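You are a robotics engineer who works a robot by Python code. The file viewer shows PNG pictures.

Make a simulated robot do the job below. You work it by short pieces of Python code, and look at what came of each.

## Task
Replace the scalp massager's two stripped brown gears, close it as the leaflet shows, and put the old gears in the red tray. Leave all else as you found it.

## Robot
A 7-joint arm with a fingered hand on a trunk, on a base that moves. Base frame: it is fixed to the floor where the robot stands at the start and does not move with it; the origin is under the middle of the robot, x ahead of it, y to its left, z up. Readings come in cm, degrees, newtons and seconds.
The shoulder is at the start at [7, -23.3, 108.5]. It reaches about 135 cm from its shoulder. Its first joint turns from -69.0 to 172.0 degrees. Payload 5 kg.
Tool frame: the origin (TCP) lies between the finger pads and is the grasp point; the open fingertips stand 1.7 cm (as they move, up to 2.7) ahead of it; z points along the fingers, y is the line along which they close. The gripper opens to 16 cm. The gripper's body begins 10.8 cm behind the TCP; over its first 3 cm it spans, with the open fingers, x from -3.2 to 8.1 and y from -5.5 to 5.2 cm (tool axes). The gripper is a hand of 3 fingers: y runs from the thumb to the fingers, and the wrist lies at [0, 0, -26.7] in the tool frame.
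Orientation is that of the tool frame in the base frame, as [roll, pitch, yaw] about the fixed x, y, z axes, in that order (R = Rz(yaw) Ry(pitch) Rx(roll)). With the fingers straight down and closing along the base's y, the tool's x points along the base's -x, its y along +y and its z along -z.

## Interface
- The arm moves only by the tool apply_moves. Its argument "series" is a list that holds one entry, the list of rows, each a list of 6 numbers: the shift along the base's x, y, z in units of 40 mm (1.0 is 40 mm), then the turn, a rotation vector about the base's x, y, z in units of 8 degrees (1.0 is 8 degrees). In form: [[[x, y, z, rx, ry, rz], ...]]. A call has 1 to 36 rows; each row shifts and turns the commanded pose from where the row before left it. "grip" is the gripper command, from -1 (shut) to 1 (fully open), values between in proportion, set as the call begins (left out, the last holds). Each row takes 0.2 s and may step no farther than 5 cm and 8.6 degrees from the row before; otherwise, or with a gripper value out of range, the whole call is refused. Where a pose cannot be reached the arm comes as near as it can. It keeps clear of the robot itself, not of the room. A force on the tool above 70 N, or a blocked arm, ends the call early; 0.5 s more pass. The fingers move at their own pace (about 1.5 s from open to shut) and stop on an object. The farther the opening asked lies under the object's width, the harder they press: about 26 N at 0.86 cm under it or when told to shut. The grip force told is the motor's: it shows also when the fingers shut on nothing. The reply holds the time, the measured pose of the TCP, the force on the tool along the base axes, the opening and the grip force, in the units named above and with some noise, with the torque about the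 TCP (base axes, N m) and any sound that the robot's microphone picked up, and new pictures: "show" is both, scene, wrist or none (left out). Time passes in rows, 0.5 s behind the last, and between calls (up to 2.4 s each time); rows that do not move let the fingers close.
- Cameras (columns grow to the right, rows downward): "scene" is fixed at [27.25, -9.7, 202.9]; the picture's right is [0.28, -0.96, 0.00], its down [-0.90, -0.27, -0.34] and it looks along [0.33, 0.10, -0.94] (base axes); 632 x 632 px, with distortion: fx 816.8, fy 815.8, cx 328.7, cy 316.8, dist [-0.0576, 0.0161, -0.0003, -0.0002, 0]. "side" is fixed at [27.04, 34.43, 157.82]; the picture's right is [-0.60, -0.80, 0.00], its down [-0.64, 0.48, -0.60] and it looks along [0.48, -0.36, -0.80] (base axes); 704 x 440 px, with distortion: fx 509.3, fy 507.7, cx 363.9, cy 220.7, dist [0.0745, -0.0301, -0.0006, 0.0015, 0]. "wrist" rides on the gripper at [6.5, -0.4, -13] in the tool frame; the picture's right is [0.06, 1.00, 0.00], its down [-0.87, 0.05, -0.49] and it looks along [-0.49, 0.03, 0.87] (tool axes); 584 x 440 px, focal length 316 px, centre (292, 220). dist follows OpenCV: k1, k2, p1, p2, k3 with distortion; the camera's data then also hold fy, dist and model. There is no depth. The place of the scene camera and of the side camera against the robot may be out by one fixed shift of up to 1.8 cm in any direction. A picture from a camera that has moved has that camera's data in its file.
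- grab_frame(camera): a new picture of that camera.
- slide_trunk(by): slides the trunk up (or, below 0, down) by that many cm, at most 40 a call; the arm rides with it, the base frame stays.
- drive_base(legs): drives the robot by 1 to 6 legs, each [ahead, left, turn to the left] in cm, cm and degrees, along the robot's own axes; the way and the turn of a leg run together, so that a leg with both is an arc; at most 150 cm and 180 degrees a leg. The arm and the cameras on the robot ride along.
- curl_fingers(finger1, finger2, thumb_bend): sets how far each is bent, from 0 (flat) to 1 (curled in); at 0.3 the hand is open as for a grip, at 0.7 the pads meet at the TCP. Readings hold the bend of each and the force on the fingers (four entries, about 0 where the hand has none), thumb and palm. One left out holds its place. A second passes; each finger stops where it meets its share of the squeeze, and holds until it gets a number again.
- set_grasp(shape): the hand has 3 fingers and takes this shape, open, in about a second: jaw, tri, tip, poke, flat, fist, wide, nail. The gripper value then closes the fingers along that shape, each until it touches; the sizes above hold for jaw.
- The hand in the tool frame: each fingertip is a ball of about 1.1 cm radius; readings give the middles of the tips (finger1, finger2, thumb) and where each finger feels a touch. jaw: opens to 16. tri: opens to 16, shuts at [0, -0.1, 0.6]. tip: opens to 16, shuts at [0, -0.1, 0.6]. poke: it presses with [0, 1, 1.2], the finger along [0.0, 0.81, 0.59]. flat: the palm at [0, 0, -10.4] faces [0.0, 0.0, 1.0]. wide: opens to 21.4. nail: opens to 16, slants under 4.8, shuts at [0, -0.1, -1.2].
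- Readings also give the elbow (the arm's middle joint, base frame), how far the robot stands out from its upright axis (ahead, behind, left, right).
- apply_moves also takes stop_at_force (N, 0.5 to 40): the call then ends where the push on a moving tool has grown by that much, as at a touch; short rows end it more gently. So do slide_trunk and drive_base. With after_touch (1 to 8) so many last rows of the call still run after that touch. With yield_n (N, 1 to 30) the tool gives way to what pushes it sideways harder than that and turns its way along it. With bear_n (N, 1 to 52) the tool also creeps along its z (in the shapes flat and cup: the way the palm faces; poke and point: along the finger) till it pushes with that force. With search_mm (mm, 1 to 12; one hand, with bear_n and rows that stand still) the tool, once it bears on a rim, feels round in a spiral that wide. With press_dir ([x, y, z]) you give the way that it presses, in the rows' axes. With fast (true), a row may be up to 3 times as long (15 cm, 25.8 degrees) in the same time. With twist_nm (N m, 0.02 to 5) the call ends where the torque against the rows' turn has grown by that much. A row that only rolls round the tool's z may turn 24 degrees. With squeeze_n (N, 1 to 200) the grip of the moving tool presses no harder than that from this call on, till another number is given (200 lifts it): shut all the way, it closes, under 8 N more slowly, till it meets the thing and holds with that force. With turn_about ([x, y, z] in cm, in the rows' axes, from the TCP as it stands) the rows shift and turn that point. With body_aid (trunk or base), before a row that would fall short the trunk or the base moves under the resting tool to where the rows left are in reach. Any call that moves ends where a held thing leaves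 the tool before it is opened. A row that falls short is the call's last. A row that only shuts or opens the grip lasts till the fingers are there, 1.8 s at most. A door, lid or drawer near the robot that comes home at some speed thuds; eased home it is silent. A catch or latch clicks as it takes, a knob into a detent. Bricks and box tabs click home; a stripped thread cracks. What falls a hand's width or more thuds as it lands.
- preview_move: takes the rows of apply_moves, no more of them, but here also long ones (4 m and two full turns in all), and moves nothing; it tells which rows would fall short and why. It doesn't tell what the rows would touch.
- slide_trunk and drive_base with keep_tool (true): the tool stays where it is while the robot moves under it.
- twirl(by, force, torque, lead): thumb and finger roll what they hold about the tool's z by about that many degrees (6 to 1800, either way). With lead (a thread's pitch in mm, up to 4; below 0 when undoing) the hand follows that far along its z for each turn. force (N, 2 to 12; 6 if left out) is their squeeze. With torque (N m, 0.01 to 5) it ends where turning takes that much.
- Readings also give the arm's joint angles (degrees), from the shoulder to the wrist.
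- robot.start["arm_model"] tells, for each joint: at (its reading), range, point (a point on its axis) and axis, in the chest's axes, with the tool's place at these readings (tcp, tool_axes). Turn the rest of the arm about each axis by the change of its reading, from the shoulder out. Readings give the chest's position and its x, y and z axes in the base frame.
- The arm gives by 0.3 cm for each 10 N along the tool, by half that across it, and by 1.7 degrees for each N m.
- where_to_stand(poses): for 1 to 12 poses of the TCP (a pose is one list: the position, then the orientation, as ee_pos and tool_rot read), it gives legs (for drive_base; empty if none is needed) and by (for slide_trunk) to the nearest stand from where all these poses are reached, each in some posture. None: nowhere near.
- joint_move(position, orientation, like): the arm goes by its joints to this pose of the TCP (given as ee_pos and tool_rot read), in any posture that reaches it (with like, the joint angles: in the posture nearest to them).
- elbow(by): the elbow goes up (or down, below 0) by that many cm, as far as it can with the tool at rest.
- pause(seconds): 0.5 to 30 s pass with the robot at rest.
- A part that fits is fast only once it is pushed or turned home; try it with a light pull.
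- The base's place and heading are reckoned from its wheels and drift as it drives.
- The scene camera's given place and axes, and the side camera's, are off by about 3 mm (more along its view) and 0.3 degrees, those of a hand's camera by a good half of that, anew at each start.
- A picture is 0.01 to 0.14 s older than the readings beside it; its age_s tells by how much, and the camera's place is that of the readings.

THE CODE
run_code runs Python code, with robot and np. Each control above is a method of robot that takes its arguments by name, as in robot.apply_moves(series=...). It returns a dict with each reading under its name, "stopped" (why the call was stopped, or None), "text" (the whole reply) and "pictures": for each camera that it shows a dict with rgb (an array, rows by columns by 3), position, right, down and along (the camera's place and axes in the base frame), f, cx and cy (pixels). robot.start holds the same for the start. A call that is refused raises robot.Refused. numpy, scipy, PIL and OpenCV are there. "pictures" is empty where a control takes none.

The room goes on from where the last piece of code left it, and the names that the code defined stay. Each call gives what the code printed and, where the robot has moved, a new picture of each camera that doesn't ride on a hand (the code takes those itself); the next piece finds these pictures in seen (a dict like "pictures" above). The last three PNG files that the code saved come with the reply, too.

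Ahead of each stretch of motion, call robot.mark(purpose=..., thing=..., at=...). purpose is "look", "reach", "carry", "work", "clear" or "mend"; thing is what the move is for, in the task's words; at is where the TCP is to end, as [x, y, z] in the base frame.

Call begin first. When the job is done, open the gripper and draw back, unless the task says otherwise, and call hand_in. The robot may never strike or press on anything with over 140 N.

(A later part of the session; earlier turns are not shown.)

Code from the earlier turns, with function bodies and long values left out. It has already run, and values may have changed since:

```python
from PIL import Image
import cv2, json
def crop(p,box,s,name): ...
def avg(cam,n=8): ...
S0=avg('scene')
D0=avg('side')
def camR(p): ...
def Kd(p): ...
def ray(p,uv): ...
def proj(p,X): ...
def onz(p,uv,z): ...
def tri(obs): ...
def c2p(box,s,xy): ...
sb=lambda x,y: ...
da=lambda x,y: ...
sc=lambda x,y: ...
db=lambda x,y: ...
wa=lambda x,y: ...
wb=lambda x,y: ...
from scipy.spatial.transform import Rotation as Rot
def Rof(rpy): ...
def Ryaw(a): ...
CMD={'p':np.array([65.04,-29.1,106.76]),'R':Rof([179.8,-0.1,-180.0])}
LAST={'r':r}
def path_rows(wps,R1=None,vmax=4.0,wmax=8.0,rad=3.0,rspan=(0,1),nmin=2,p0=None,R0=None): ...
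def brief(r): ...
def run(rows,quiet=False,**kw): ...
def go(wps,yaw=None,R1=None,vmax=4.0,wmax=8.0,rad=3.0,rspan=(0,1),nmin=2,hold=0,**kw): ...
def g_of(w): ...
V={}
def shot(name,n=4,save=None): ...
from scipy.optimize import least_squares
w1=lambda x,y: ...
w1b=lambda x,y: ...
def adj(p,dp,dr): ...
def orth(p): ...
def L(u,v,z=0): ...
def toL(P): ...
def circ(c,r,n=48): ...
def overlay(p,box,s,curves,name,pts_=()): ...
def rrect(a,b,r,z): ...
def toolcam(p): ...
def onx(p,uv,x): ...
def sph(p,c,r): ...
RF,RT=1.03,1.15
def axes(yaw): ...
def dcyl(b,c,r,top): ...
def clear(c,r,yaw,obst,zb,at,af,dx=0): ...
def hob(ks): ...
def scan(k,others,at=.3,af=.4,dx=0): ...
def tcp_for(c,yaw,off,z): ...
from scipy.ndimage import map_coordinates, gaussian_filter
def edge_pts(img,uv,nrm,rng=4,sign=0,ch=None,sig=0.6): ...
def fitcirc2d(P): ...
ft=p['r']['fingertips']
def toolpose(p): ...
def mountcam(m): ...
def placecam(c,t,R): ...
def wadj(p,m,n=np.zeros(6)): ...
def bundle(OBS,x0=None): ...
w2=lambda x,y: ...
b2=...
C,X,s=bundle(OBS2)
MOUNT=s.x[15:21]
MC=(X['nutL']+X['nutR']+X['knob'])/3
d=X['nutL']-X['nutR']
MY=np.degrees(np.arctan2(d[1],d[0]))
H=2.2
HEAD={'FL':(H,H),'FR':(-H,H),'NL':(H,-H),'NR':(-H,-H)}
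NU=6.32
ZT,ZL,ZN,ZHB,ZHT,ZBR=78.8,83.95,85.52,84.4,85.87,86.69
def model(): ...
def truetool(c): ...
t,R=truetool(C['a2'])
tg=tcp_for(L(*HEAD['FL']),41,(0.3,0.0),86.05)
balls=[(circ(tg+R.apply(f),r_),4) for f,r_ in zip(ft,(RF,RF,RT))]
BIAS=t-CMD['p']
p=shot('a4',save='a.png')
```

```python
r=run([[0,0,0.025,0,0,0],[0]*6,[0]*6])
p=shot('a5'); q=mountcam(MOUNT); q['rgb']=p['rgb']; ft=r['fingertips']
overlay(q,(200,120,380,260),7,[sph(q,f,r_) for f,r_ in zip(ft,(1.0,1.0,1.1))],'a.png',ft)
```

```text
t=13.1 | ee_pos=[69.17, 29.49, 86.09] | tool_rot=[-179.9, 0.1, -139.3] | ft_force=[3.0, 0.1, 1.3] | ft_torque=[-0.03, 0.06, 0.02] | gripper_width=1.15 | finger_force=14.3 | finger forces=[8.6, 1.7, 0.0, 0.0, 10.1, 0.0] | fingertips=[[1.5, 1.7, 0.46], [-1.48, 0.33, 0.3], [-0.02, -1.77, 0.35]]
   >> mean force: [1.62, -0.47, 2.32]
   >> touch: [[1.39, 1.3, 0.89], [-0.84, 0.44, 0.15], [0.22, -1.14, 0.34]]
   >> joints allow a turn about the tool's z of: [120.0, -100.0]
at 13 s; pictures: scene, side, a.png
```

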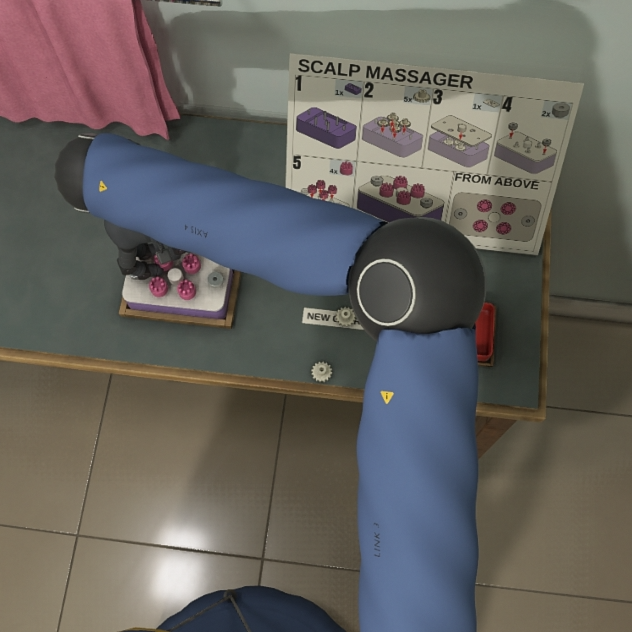

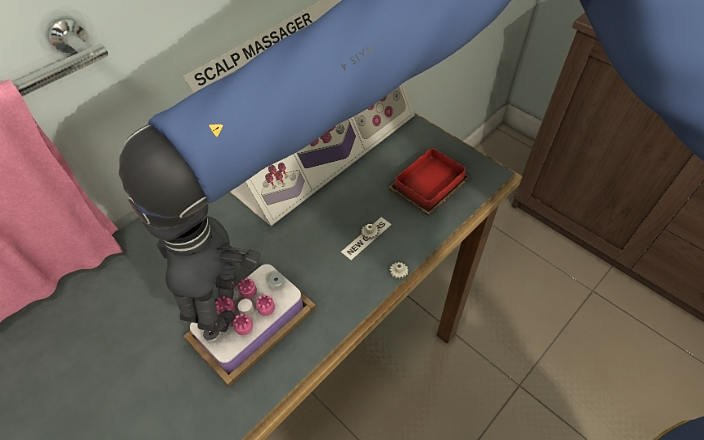

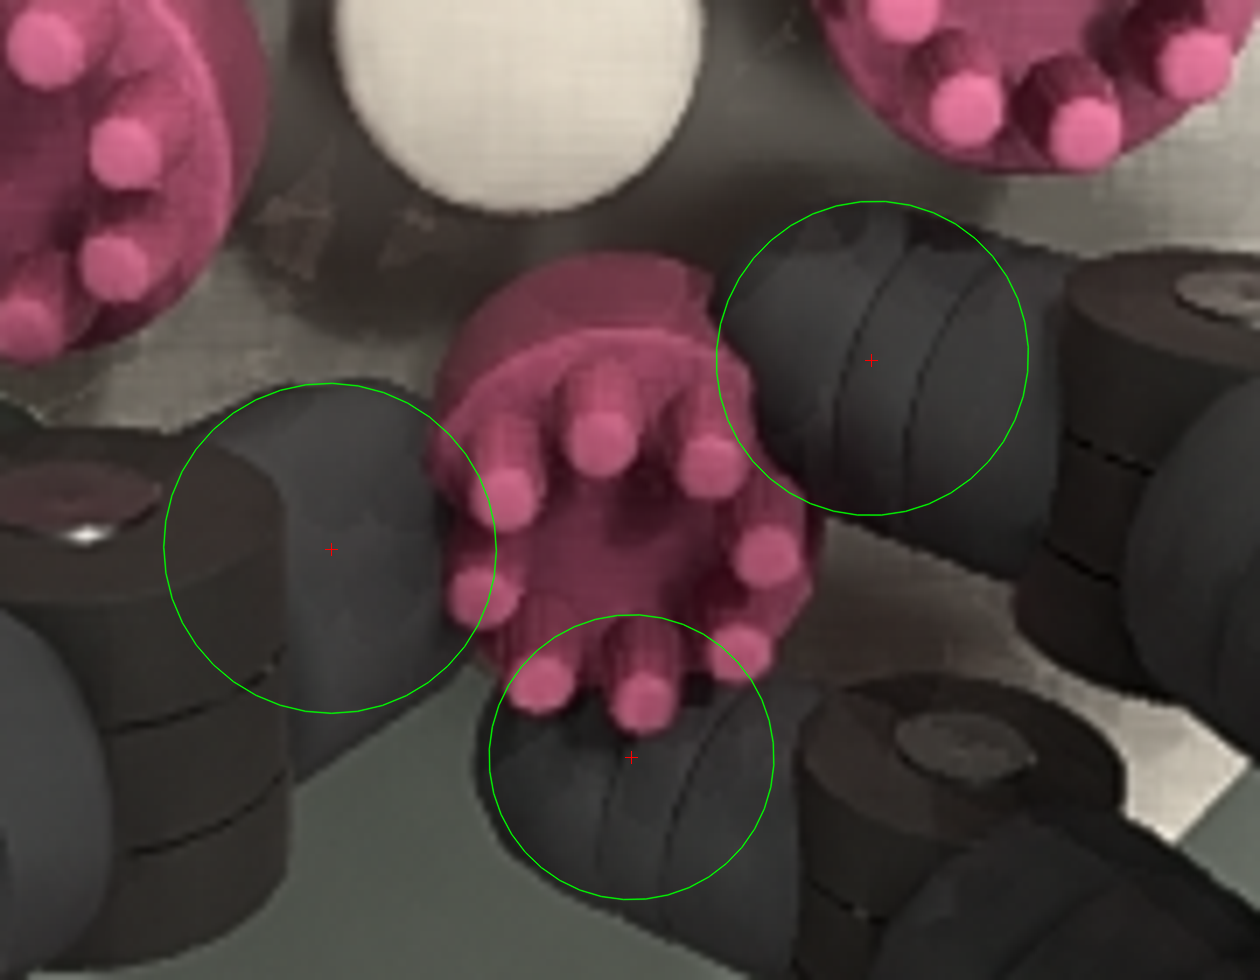

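```python
def blob(p,uv,rad,ch=(1,1,1),it=4):
    "refine the centre of a bright disc"
    f=p['rgb'].astype(float)@np.array(ch,float); uv=np.array(uv,float)
    t=np.linspace(0,2*np.pi,24,endpoint=False); n=np.c_[np.cos(t),np.sin(t)]
    for _ in range(it):
        P,g=edge_pts(p['rgb'],uv+rad*n,n,rng=2,sign=-1,ch=ch,sig=.5)
        w=np.clip(g/np.percentile(g,70),0.05,1)
        s=least_squares(lambda x:np.r_[w*(np.linalg.norm(P-x[:2],axis=1)-x[2]),0.5*(x[2]-rad)],np.r_[uv,rad],loss='soft_l1',f_scale=.4); uv=s.x[:2]
    return uv
def find_tips(p,c,cen,z,r0=0.9,rt=0.2):
    "8 bristle tips of a head about cen, at height z"
    from scipy.ndimage import maximum_filter
    uv0=proj(c,np.r_[cen[:2],z]); sc_=c['f']/((np.r_[cen[:2],z]-c['position'])@c['along'])
    f=p['rgb'].astype(float); pink=np.clip((f[...,0]-f[...,1])/45,0,1)*(f[...,0]+f[...,2])
    g=gaussian_filter(pink,rt*sc_*.5)-gaussian_filter(pink,rt*sc_*1.2)
    ys,xs=np.nonzero((g==maximum_filter(g,int(rt*sc_*2)+1))&(g>3))
    out=[]
    for x,y in zip(xs,ys):
        if np.hypot(x-uv0[0],y-uv0[1])<2.2*sc_:
            P=onz(c,(x,y),z)
            if abs(np.linalg.norm(P[:2]-cen[:2])-r0)<.3: out.append((g[y,x],blob(p,(x,y),rt*sc_,(1,0.5,1))))
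    out.sort(key=lambda a:-a[0]); return [o[1] for o in out[:8]]
TIPS={}
for v in('a1','a2','a3','a4','a5'):
    c=wadj(V[v],MOUNT); print(v,toolpose(V[v])[0].round(2),end=' ')
    cs={}
    for k in HEAD:
        tp=find_tips(V[v],c,L(*HEAD[k]),ZBR); TIPS[v,k]=tp
        if len(tp)<5: continue
        pp=np.array([onz(c,u,ZBR) for u in tp]); f=least_squares(lambda x:np.linalg.norm(pp[:,:2]-x[:2],axis=1)-x[2],np.r_[pp[:,:2].mean(0),1],loss='soft_l1',f_scale=.03).x
        cs[k]=f[:2]; print(k,len(tp),toL(f).round(2),f[2].round(3),end=' | ')
    print('NR-NL',np.linalg.norm(cs['NR']-cs['NL']).round(3))
crop(V['a3'],(200,120,380,260),7,'a.png'); crop(V['a4'],(200,120,380,260),7,'b.png')
```

```text
a1 [64.98 24.29 95.16] FL 8 [2.24 2.21] 0.883 | FR 5 [-2.05  2.36] 1.033 | NL 8 [ 2.24 -2.2 ] 0.896 | NR 7 [-2.15 -2.19] 0.905 | NR-NL 4.385
a2 [69.34 29.59 89.14] FL 8 [2.18 2.18] 0.894 | FR 8 [-2.22  2.19] 0.899 | NL 8 [ 2.18 -2.24] 0.895 | NR 8 [-2.22 -2.22] 0.898 | NR-NL 4.407
a3 [69.08 29.53 86.21] FL 8 [2.26 2.22] 0.901 | FR 8 [-2.14  2.23] 0.897 | NL 8 [ 2.25 -2.18] 0.895 | NR 8 [-2.14 -2.17] 0.891 | NR-NL 4.395
a4 [69.05 29.56 86.24] FL 8 [2.33 2.19] 0.916 | FR 8 [-2.14  2.19] 0.907 | NL 8 [ 2.3  -2.27] 0.905 | NR 8 [-2.15 -2.25] 0.903 | NR-NL 4.446
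a5 [69.21 29.5  86.07] FL 8 [2.3  2.17] 0.912 | FR 8 [-2.16  2.21] 0.902 | NL 8 [ 2.23 -2.23] 0.899 | NR 8 [-2.18 -2.21] 0.897 | NR-NL 4.411
at 13 s; pictures: a.png, b.png
```

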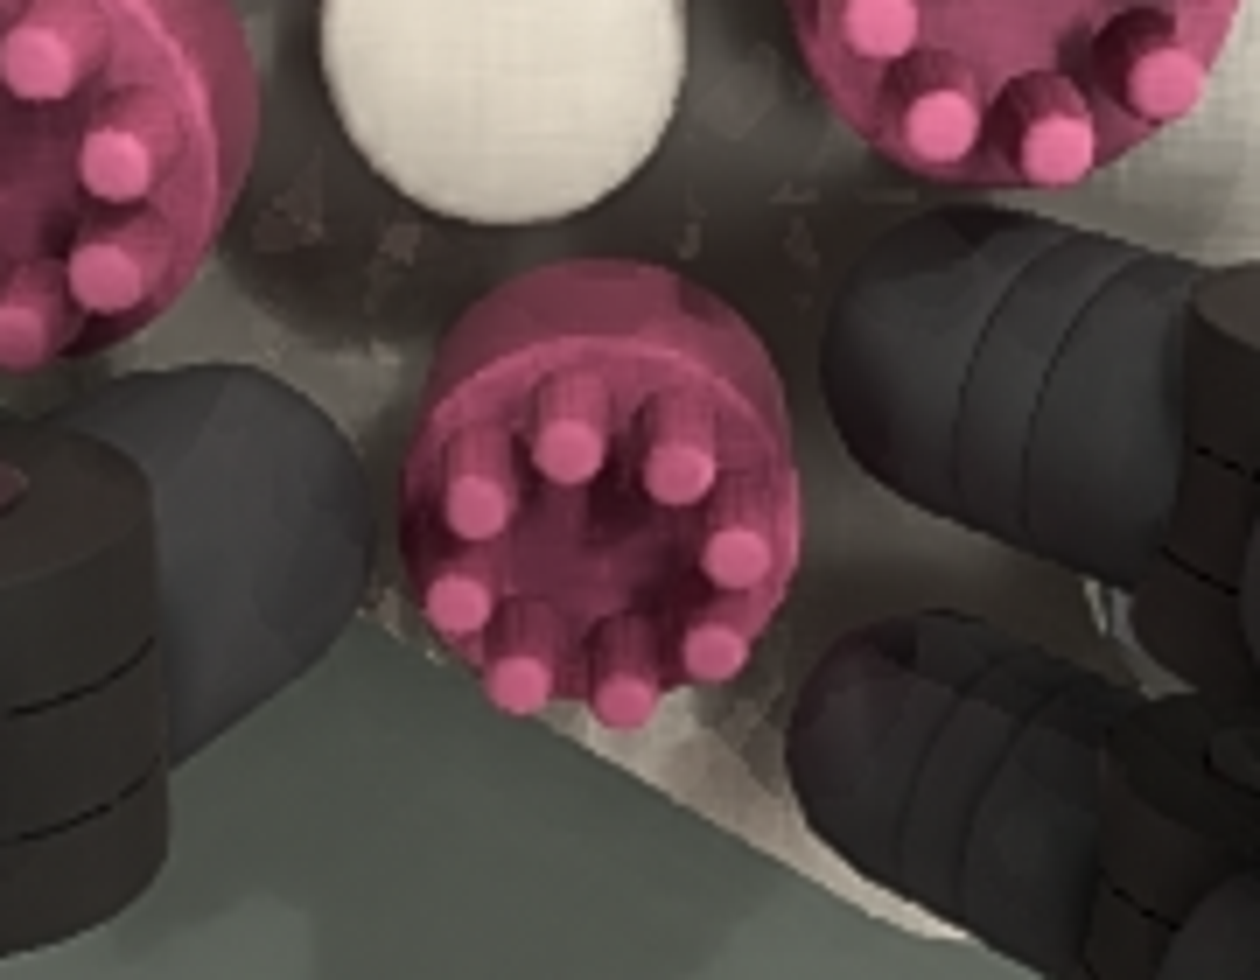

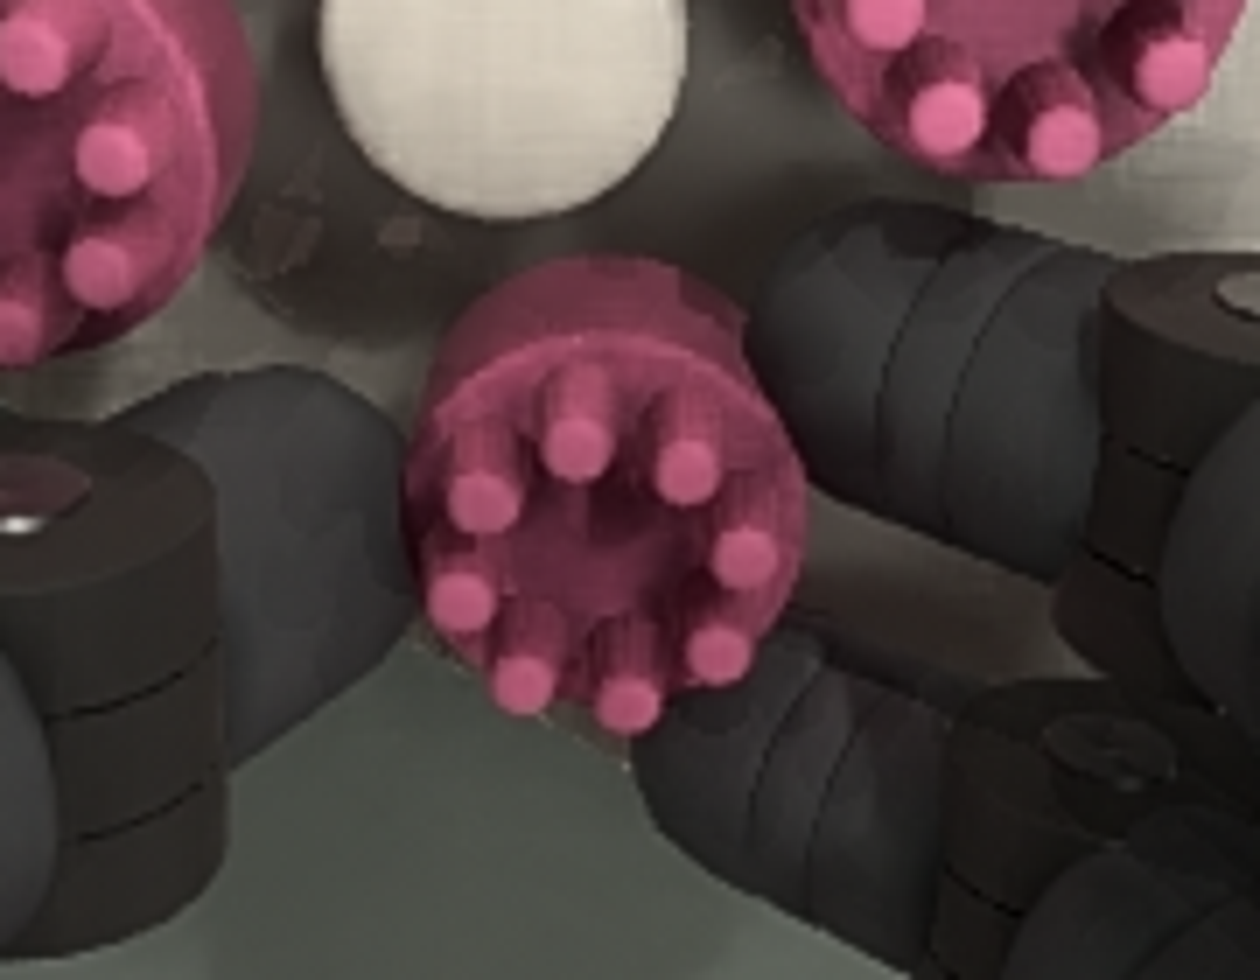

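```python
def Ltips(v,k): return TIPS[v,k]
def pnp_heads(v,keys,c0=None):
    "camera pose from the bristle rings (keeps a prior on the tilt)"
    c0=c0 or wadj(V[v],MOUNT)
    def res(x):
        c=adj(c0,x[:3],x[3:]); e=[]
        for k in keys:
            for u in TIPS[v,k]: e.append((np.linalg.norm((onz(c,u,ZBR)-L(*HEAD[k]))[:2])-0.9)/.015)
        return np.r_[e,x[:3]/.15,x[3:]/.15]
    s=least_squares(res,np.zeros(6),loss='soft_l1'); return adj(c0,s.x[:3],s.x[3:])
CC={'a1':pnp_heads('a1',['FL','NL','NR']),'a2':pnp_heads('a2',list(HEAD)),'a3':pnp_heads('a3',list(HEAD)),'a5':pnp_heads('a5',['FR','NL','NR']),'D':C['D'],'S':C['S']}
for v in('a1','a2','a3','a5'): print(v,truetool(CC[v])[0].round(2))
def sd_rrect(q,a,b,r):
    d=np.abs(q)-[a-r,b-r]; return np.linalg.norm(np.maximum(d,0),axis=1)+np.minimum(d.max(1),0)-r
def dense(c,n):
    l=np.r_[0,np.cumsum(np.linalg.norm(np.diff(c,axis=0),axis=1))]; s=np.linspace(0,l[-1],n,endpoint=False)
    return np.array([np.interp(s,l,c[:,k]) for k in range(3)]).T
def curve_edges(c,cur,rng=3,sign=-1,ch=(1,1,1),gmin=25):
    uv=proj(c,cur); t=np.roll(uv,-1,0)-np.roll(uv,1,0); n=np.c_[t[:,1],-t[:,0]]; n/=np.linalg.norm(n,axis=1)[:,None]
    if np.mean(np.sum(n*(uv-uv.mean(0)),1))<0: n=-n
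    ok=(uv[:,0]>5)&(uv[:,1]>5)&(uv[:,0]<c['rgb'].shape[1]-5)&(uv[:,1]<c['rgb'].shape[0]-5)
    P,g=edge_pts(c['rgb'],uv[ok],n[ok],rng,sign,ch); return P[g>gmin]
def onzs(c,P,z):
    K,d=Kd(c); n=cv2.undistortPoints(np.array(P,float).reshape(-1,1,2),K,d).reshape(-1,2); v=np.c_[n,np.ones(len(n))]@camR(c)
    return c['position']+v*((z-c['position'][2])/v[:,2])[:,None]
def toLs(P):
    a=np.radians(MY); d=P[:,:2]-MC[:2]; return np.c_[d[:,0]*np.cos(a)+d[:,1]*np.sin(a),d[:,0]*np.sin(a)-d[:,1]*np.cos(a)]
E={v:curve_edges(CC[v],dense(rrect(8,4.72,1.5,ZL),160),gmin=45) for v in CC}
def res(x): return np.concatenate([sd_rrect(toLs(onzs(CC[v],E[v],x[0]))-x[4:6],*x[1:4])/(.03 if v[0]=='a' else .08) for v in CC])
s=least_squares(res,[84,8,4.7,1.5,0,0],loss='cauchy'); print('lid z,a,b,r,du,dv',s.x.round(2))
robot.mark(purpose='work',thing='pink head (far left): pull it off its pin',at=(tg+[0,0,3]).tolist())
r=go([CMD['p']+[0,0,1.0]],vmax=0.2,stop_at_force=12)
p=shot('a6',save='a.png')
```

```text
a1 [64.98 24.23 95.18]
a2 [69.36 29.61 89.13]
a3 [69.07 29.47 86.22]
a5 [69.25 29.46 86.03]
lid z,a,b,r,du,dv [8.391e+01 8.050e+00 4.650e+00 1.450e+00 1.000e-02 3.000e-02]
t=14.7 | ee_pos=[69.1, 29.49, 86.79] | tool_rot=[-179.8, 0.2, -139.3] | ft_force=[-0.6, -2.0, -6.2] | ft_torque=[0.02, -0.03, 0.01] | gripper_width=0.86 | finger_force=13.7 | finger forces=[10.2, 1.3, 0.1, 0.0, 8.5, 0.0] | fingertips=[[1.45, 1.63, 0.62], [-1.48, 0.07, 0.33], [-0.01, -1.6, 0.4]]
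   >> touch: [[1.18, 1.23, 0.55], [-0.81, 0.29, 0.25], [0.28, -1.06, 0.4]]
   >> joints allow a turn about the tool's z of: [120.0, -100.0]
at 15 s; pictures: scene, side, a.png
```

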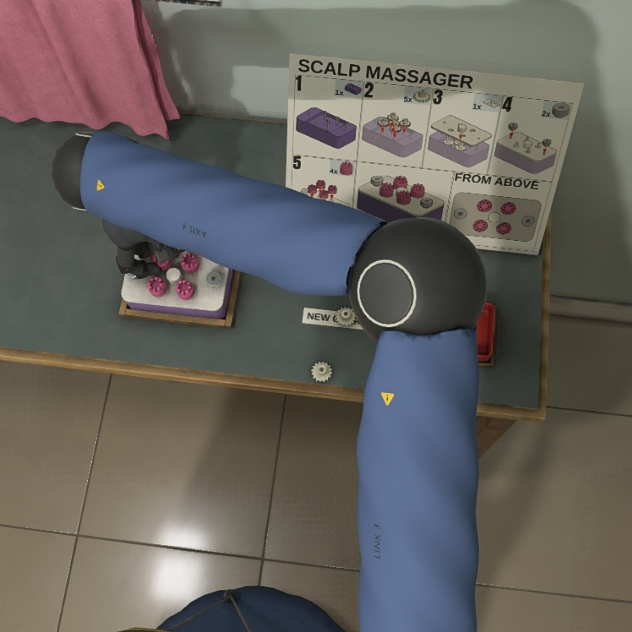

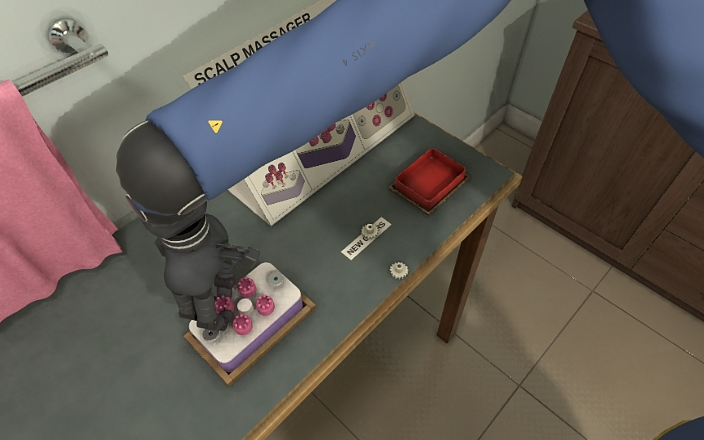

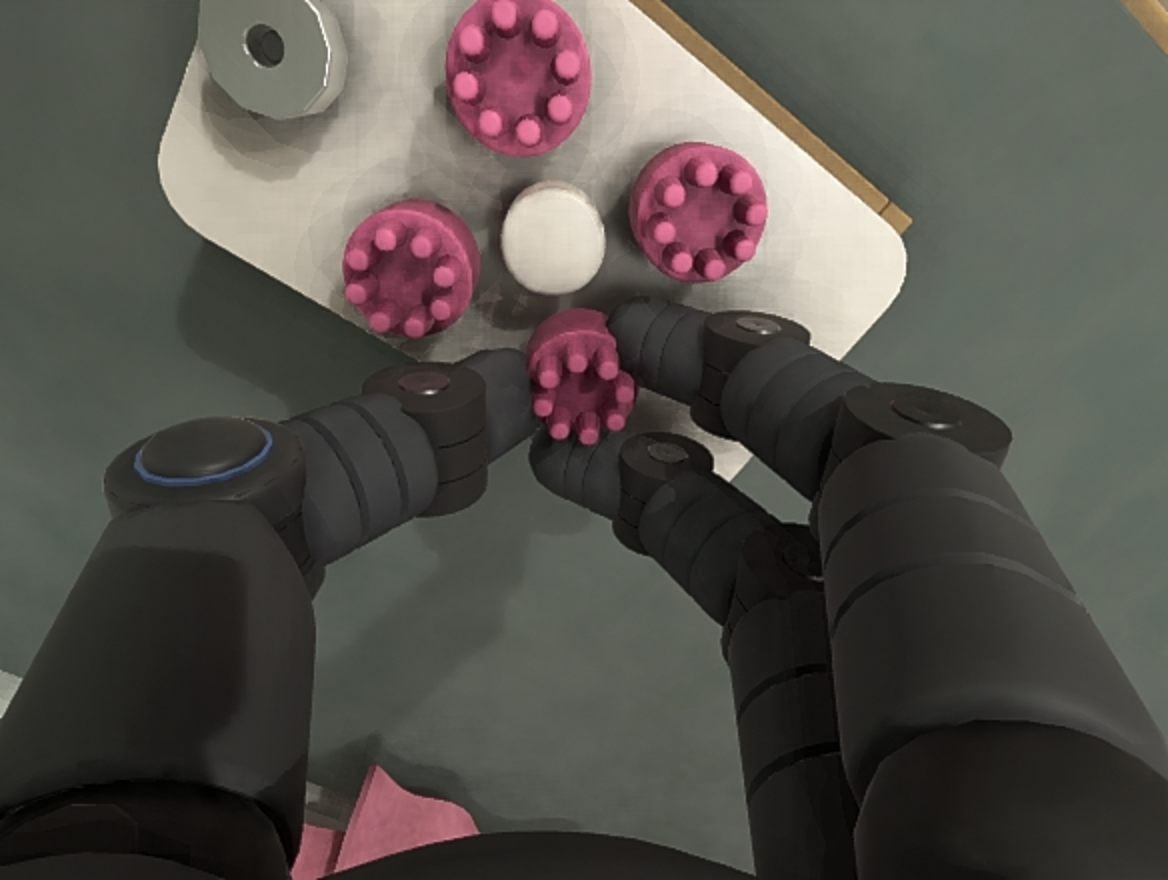

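```python
c=wadj(V['a6'],MOUNT); print(toolpose(V['a6'])[0])
for k in HEAD:
    TIPS['a6',k]=find_tips(V['a6'],c,L(*HEAD[k]),ZBR+.5)
def body_pose(v,keys):
    c0=wadj(V[v],MOUNT); cen=L(0,0,ZBR)
    def res(x):
        Rb=Rot.from_rotvec(x[3:],degrees=True); c=placecam({**c0,'position':c0['position']-cen-x[:3]},cen,Rb.inv()); e=[]
        for k in keys:
            e+=list((np.linalg.norm((onzs(c,TIPS[v,k],ZBR)-L(*HEAD[k]))[:,:2],axis=1)-0.9)/.015)
        return np.r_[e,x[3:]/5]
    return least_squares(res,np.r_[0,0,.3,0,0,0],loss='soft_l1').x
for v in('a3','a5','a6'): print(v,body_pose(v,['FR','NL','NR']).round(2), [len(TIPS[v,k]) for k in HEAD])
D2=avg('side',6); S2=avg('scene',6)
a=np.array(Image.fromarray(D0['rgb']).crop((175,250,325,390)).resize((750,700),Image.BICUBIC)); b=np.array(Image.fromarray(D2['rgb']).crop((175,250,325,390)).resize((750,700),Image.BICUBIC))
Image.fromarray(np.hstack([a,b])).save('a.png')
a=np.array(Image.fromarray(S0['rgb']).crop((105,230,255,340)).resize((750,550),Image.BICUBIC)); b=np.array(Image.fromarray(S2['rgb']).crop((105,230,255,340)).resize((750,550),Image.BICUBIC))
Image.fromarray(np.hstack([a,b])).save('b.png')
crop(V['a6'],(200,120,380,260),7,'c.png')
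```

```text
[69.05878019 29.49119688 86.79603573]
a3 [ 0.01  0.06 -0.02  0.3  -0.31  0.15] [8, 8, 8, 8]
a5 [-0.03  0.03  0.04  0.61 -0.59  0.26] [8, 8, 8, 8]
a6 [-0.34  0.06  0.53 -0.9  -3.14 -0.02] [5, 6, 5, 6]
at 15 s; pictures: a.png, b.png, c.png
```

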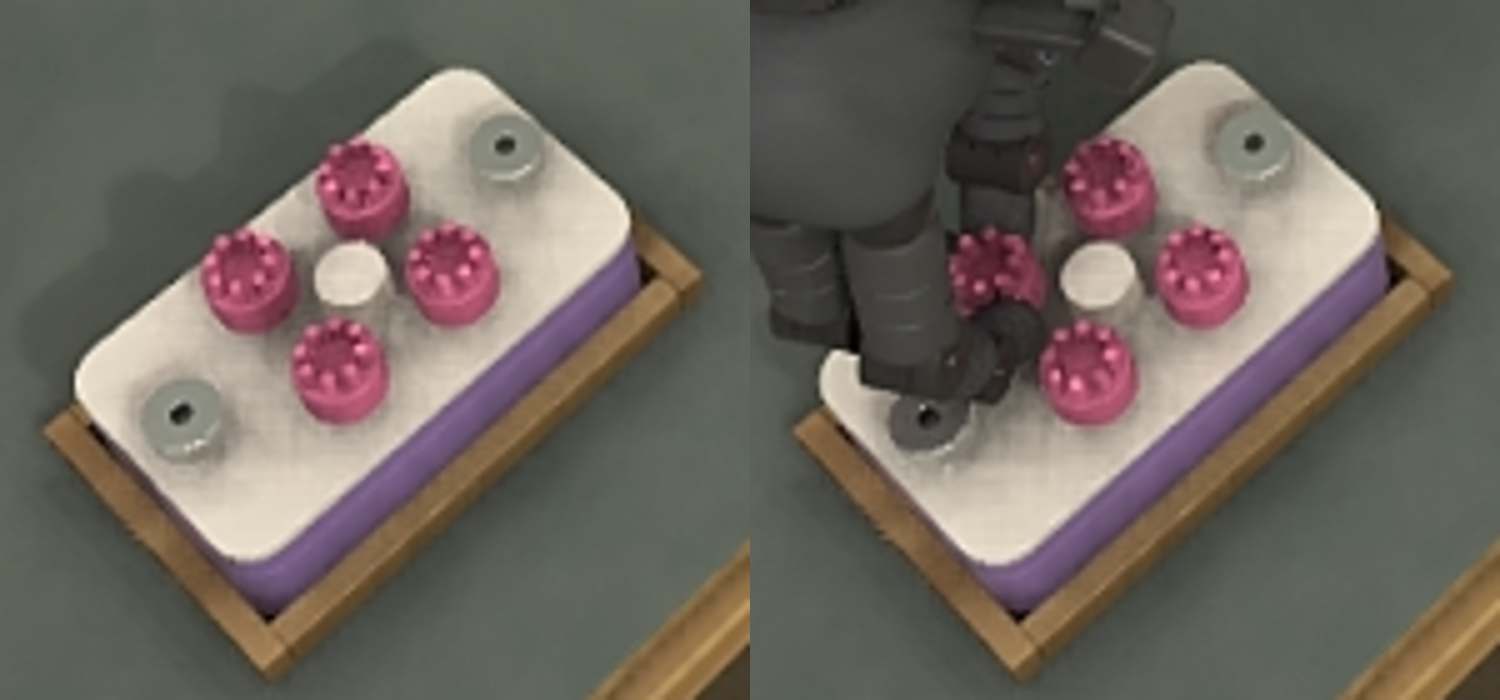

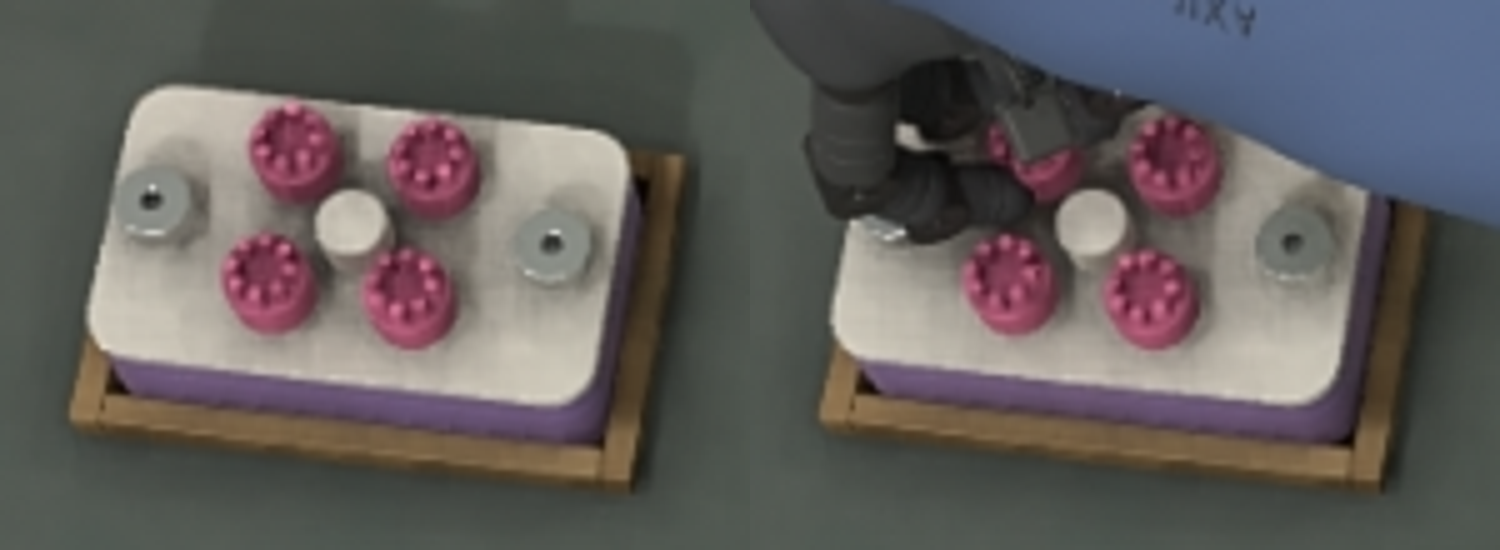

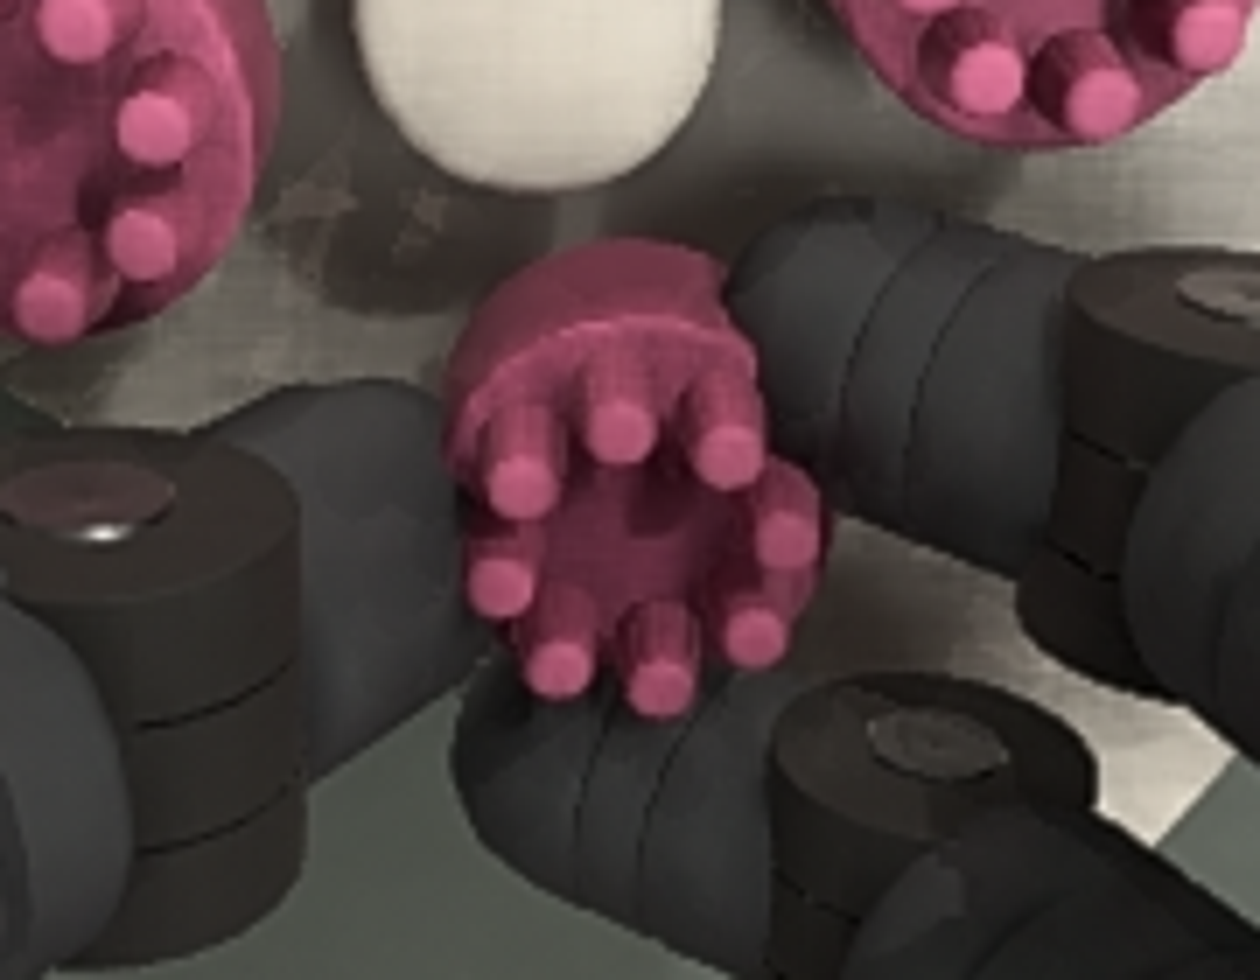

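```python
r=robot.pause(seconds=1.0); LAST['r']=r; brief(r)
p=shot('a7'); c=wadj(p,MOUNT)
def bodycam(c0,x):
    cen=L(0,0,ZBR); Rb=Rot.from_rotvec(x[3:6],degrees=True); return placecam({**c0,'position':c0['position']-cen-x[:3]},cen,Rb.inv())
x=np.array([-0.34,0.06,0.53,-0.9,-3.14,0])
for it in range(2):
    cb=bodycam(c,x)
    for k in HEAD: TIPS['a7',k]=find_tips(p,cb,L(*HEAD[k]),ZBR)
    El=curve_edges(cb,dense(rrect(8.05,4.65,1.45,83.91),160),gmin=45)
    def res(x):
        cb=bodycam(c,x); e=[]
        for k in('FR','NL','NR'): e+=list((np.linalg.norm((onzs(cb,TIPS['a7',k],ZBR)-L(*HEAD[k]))[:,:2],axis=1)-0.9)/.015)
        return np.r_[e,sd_rrect(toLs(onzs(cb,El,83.91)),8.05,4.65,1.45)/.03]
    x=least_squares(res,x,loss='cauchy').x
print(x.round(2),[len(TIPS['a7',k]) for k in HEAD]); cb=bodycam(c,x)
def ring(c,tp,z):
    pp=onzs(c,tp,z); return least_squares(lambda x:np.linalg.norm(pp[:,:2]-x[:2],axis=1)-x[2],np.r_[pp[:,:2].mean(0),1],loss='soft_l1',f_scale=.03).x
for k in HEAD: f=ring(cb,TIPS['a7',k],ZBR); print(k,toL(f).round(2),f[2].round(3))
overlay(cb,(60,0,470,260),3,model(),'a.png')
```

```text
t=15.7 | ee_pos=[69.22, 29.62, 86.86] | tool_rot=[-179.8, 0.2, -139.3] | ft_force=[-1.5, -2.4, -6.2] | ft_torque=[0.02, -0.04, 0.01] | gripper_width=0.68 | finger_force=13.3 | finger forces=[10.6, 1.2, 0.1, 0.0, 8.8, 0.0] | fingertips=[[1.56, 1.83, 0.65], [-1.45, 0.18, 0.29], [-0.01, -1.6, 0.4]]
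   >> mean force: [-1.71, -2.1, -6.12]
   >> touch: [[1.2, 1.38, 0.63], [-0.79, 0.41, 0.11], [0.39, -1.04, 0.44]]
[-0.27  0.18  0.59 -0.2  -3.19 -0.09] [8, 8, 8, 8]
FL [2.29 2.26] 0.902
FR [-2.19  2.2 ] 0.894
NL [ 2.2  -2.21] 0.894
NR [-2.2  -2.19] 0.897
at 16 s; pictures: scene, side, a.png
```

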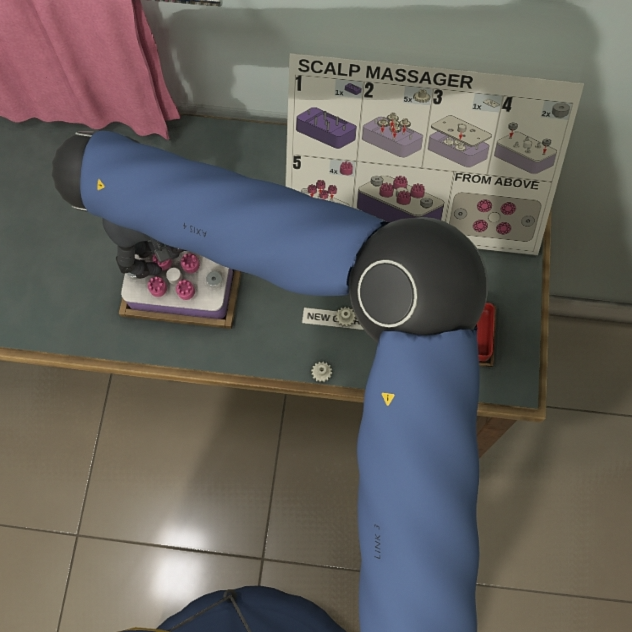

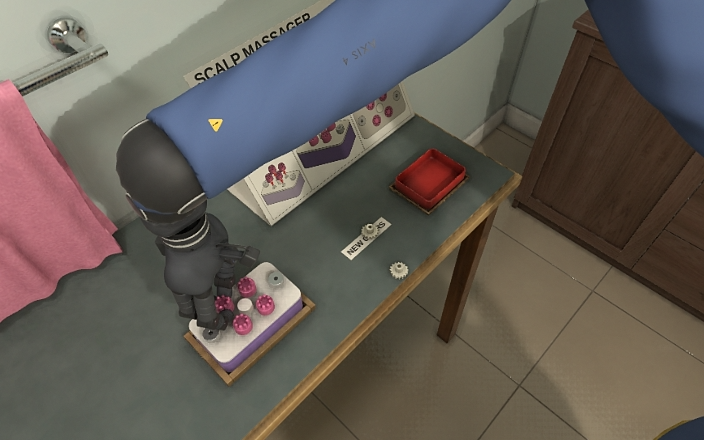

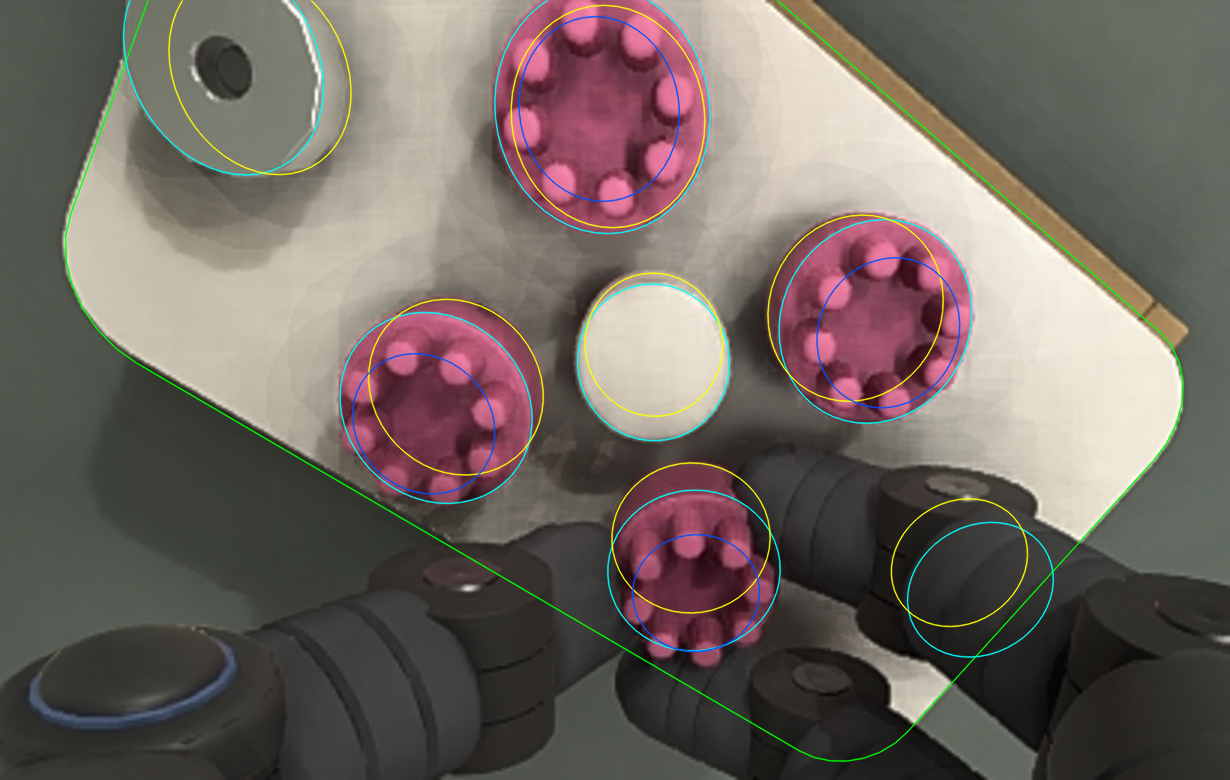

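```python
robot.mark(purpose='mend',thing='scalp massager: let it down into its frame again',at=(CMD['p']+BIAS-[0,0,.55]).tolist())
r=go([CMD['p']-[0,0,0.55]],vmax=0.2,hold=3)
p=shot('a8'); c=wadj(p,MOUNT)
def fit_body(p,keys,x=np.zeros(6),lid=True,name='tmp'):
    c=wadj(p,MOUNT); x=np.array(x,float)
    for it in range(3):
        cb=bodycam(c,x); tp={k:find_tips(p,cb,L(*HEAD[k]),ZBR) for k in keys}
        El=curve_edges(cb,dense(rrect(8.05,4.65,1.45,83.91),160),rng=6 if it==0 else 3,gmin=45)
        def res(x):
            cb=bodycam(c,x); e=[]
            for k in keys:
                if len(tp[k])>2: e+=list((np.linalg.norm((onzs(cb,tp[k],ZBR)-L(*HEAD[k]))[:,:2],axis=1)-0.9)/.015)
            return np.r_[e,sd_rrect(toLs(onzs(cb,El,83.91)),8.05,4.65,1.45)/.03,x[3:5]/2]
        x=least_squares(res,x,loss='soft_l1' if it==0 else 'cauchy').x
    return x,bodycam(c,x)
x,cb=fit_body(p,['FR','NL','NR']); print(x.round(2))
f=ring(cb,find_tips(p,cb,L(*HEAD['FL']),ZBR),ZBR); print(toL(f).round(2),f[2])
overlay(cb,(60,0,470,260),3,model(),'a.png')
```

```text
t=17.3 | ee_pos=[69.15, 29.47, 86.44] | tool_rot=[-179.9, 0.2, -139.3] | ft_force=[0.5, -1.5, -3.3] | ft_torque=[-0.01, -0.01, 0.03] | gripper_width=0.65 | finger_force=14.3 | finger forces=[10.7, 1.2, 0.1, 0.0, 10.5, 0.0] | fingertips=[[1.56, 1.83, 0.65], [-1.44, 0.2, 0.48], [-0.01, -1.6, 0.4]]
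   >> mean force: [-0.1, -3.12, -2.52]
   >> touch: [[1.2, 1.29, 0.63], [-0.79, 0.42, 0.17], [0.29, -0.97, 0.35]]
   >> joints allow a turn about the tool's z of: [120.0, -100.0]
[-0.27  0.01  0.17  0.49 -2.58 -0.11]
[2.3  2.25] 0.9022794818397513
at 17 s; pictures: scene, side, a.png
```

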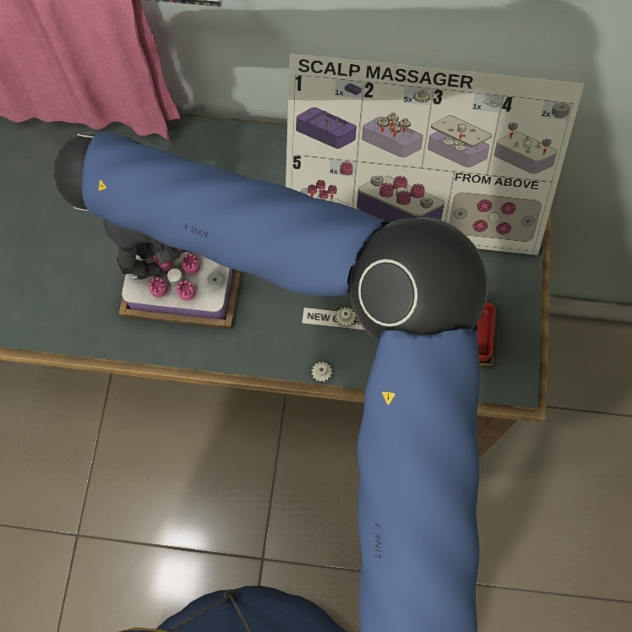

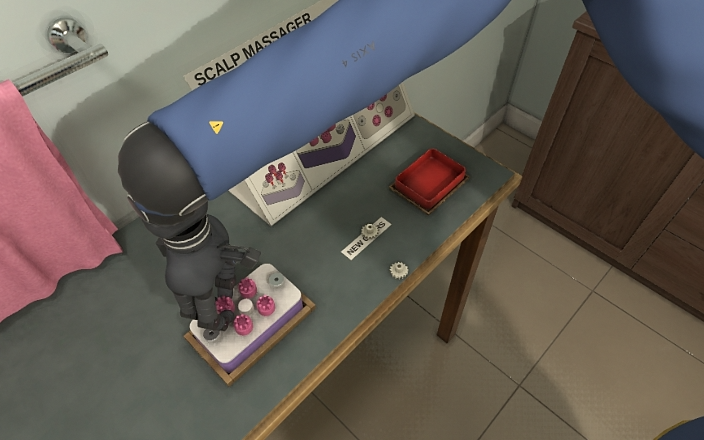

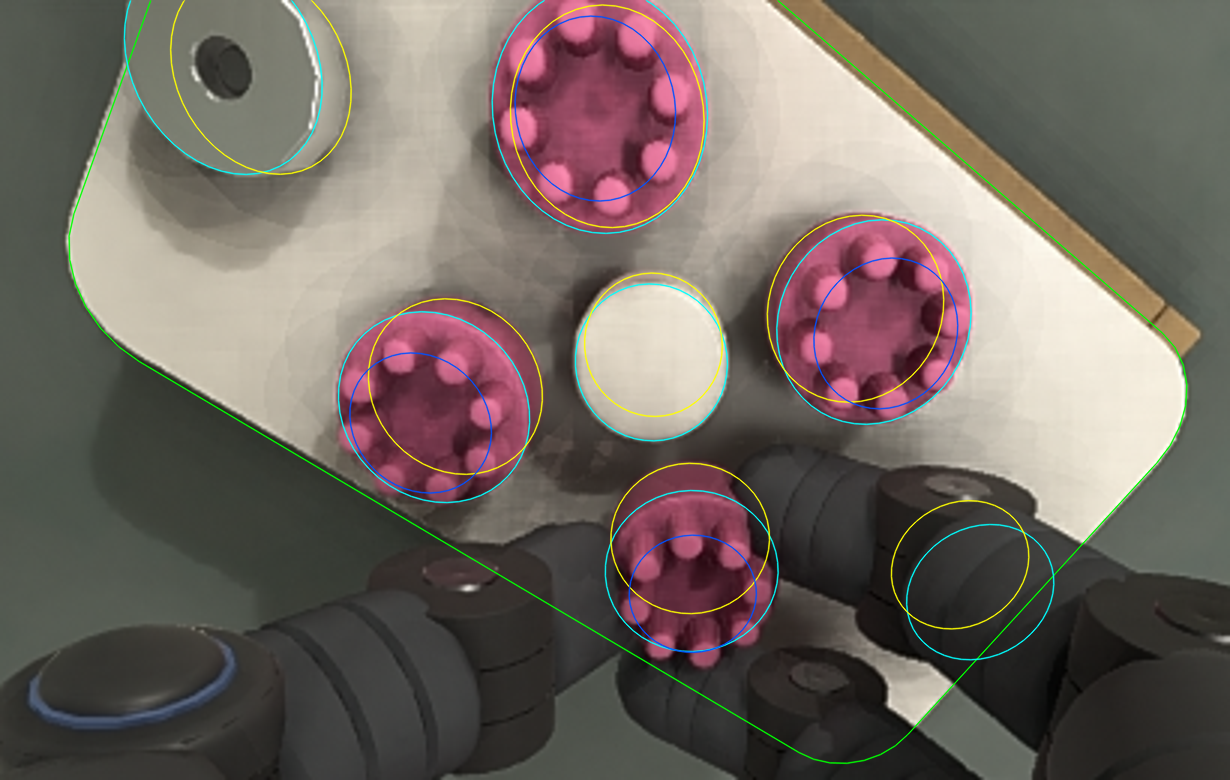

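```python
def twist_rows(piv,degs,dzs):
    "piv: xy of the axis relative to the TCP"
    rows=[]; d=-np.array([piv[0],piv[1],0.])
    for a,dz in zip(degs,dzs):
        d2=Rot.from_euler('z',a,degrees=True).apply(d); rows.append(np.r_[(d2-d+[0,0,dz])/4,0,0,a/8]); d=d2
    return np.array(rows)
robot.mark(purpose='work',thing='pink head (far left): twist and pull it off its pin',at=(tg+[0,0,1]).tolist())
ex,ey=axes(41); piv=0.5*ex+0.15*ey
r=run(np.r_[[[0.02/4,-0.15/4,-0.12/4,0,0,0]],twist_rows(piv,[3]*4,[0.03,0.08,0.1,0.1]),np.zeros((3,6))],twist_nm=0.25)
p=shot('a9'); x,cb=fit_body(p,['FR','NL','NR'],x); print(x.round(2))
f=ring(cb,find_tips(p,cb,L(*HEAD['FL']),ZBR),ZBR); print(toL(f).round(2),f[2])
overlay(cb,(60,0,470,260),3,model(),'a.png')
```

```text
t=19.0 | ee_pos=[69.14, 29.53, 86.58] | tool_rot=[179.8, 0.1, -127.5] | ft_force=[0.2, 1.4, -3.0] | ft_torque=[0.03, -0.01, -0.05] | gripper_width=0.67 | finger_force=14.4 | finger forces=[10.9, 1.6, 0.0, 0.0, 9.7, 0.0] | fingertips=[[1.56, 1.83, 0.65], [-1.5, 0.22, 0.36], [-0.01, -1.6, 0.4]]
   >> mean force: [0.53, 1.2, -3.06]
   >> touch: [[1.33, 1.39, 0.64], [-0.8, 0.36, 0.23], [0.26, -0.92, 0.36]]
   >> joints allow a turn about the tool's z of: [130.0, -90.0]
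[-0.33  0.08  0.23  0.5  -2.7  -0.26]
[2.24 2.21] 0.9116141710913819
at 19 s; pictures: scene, side, a.png
```

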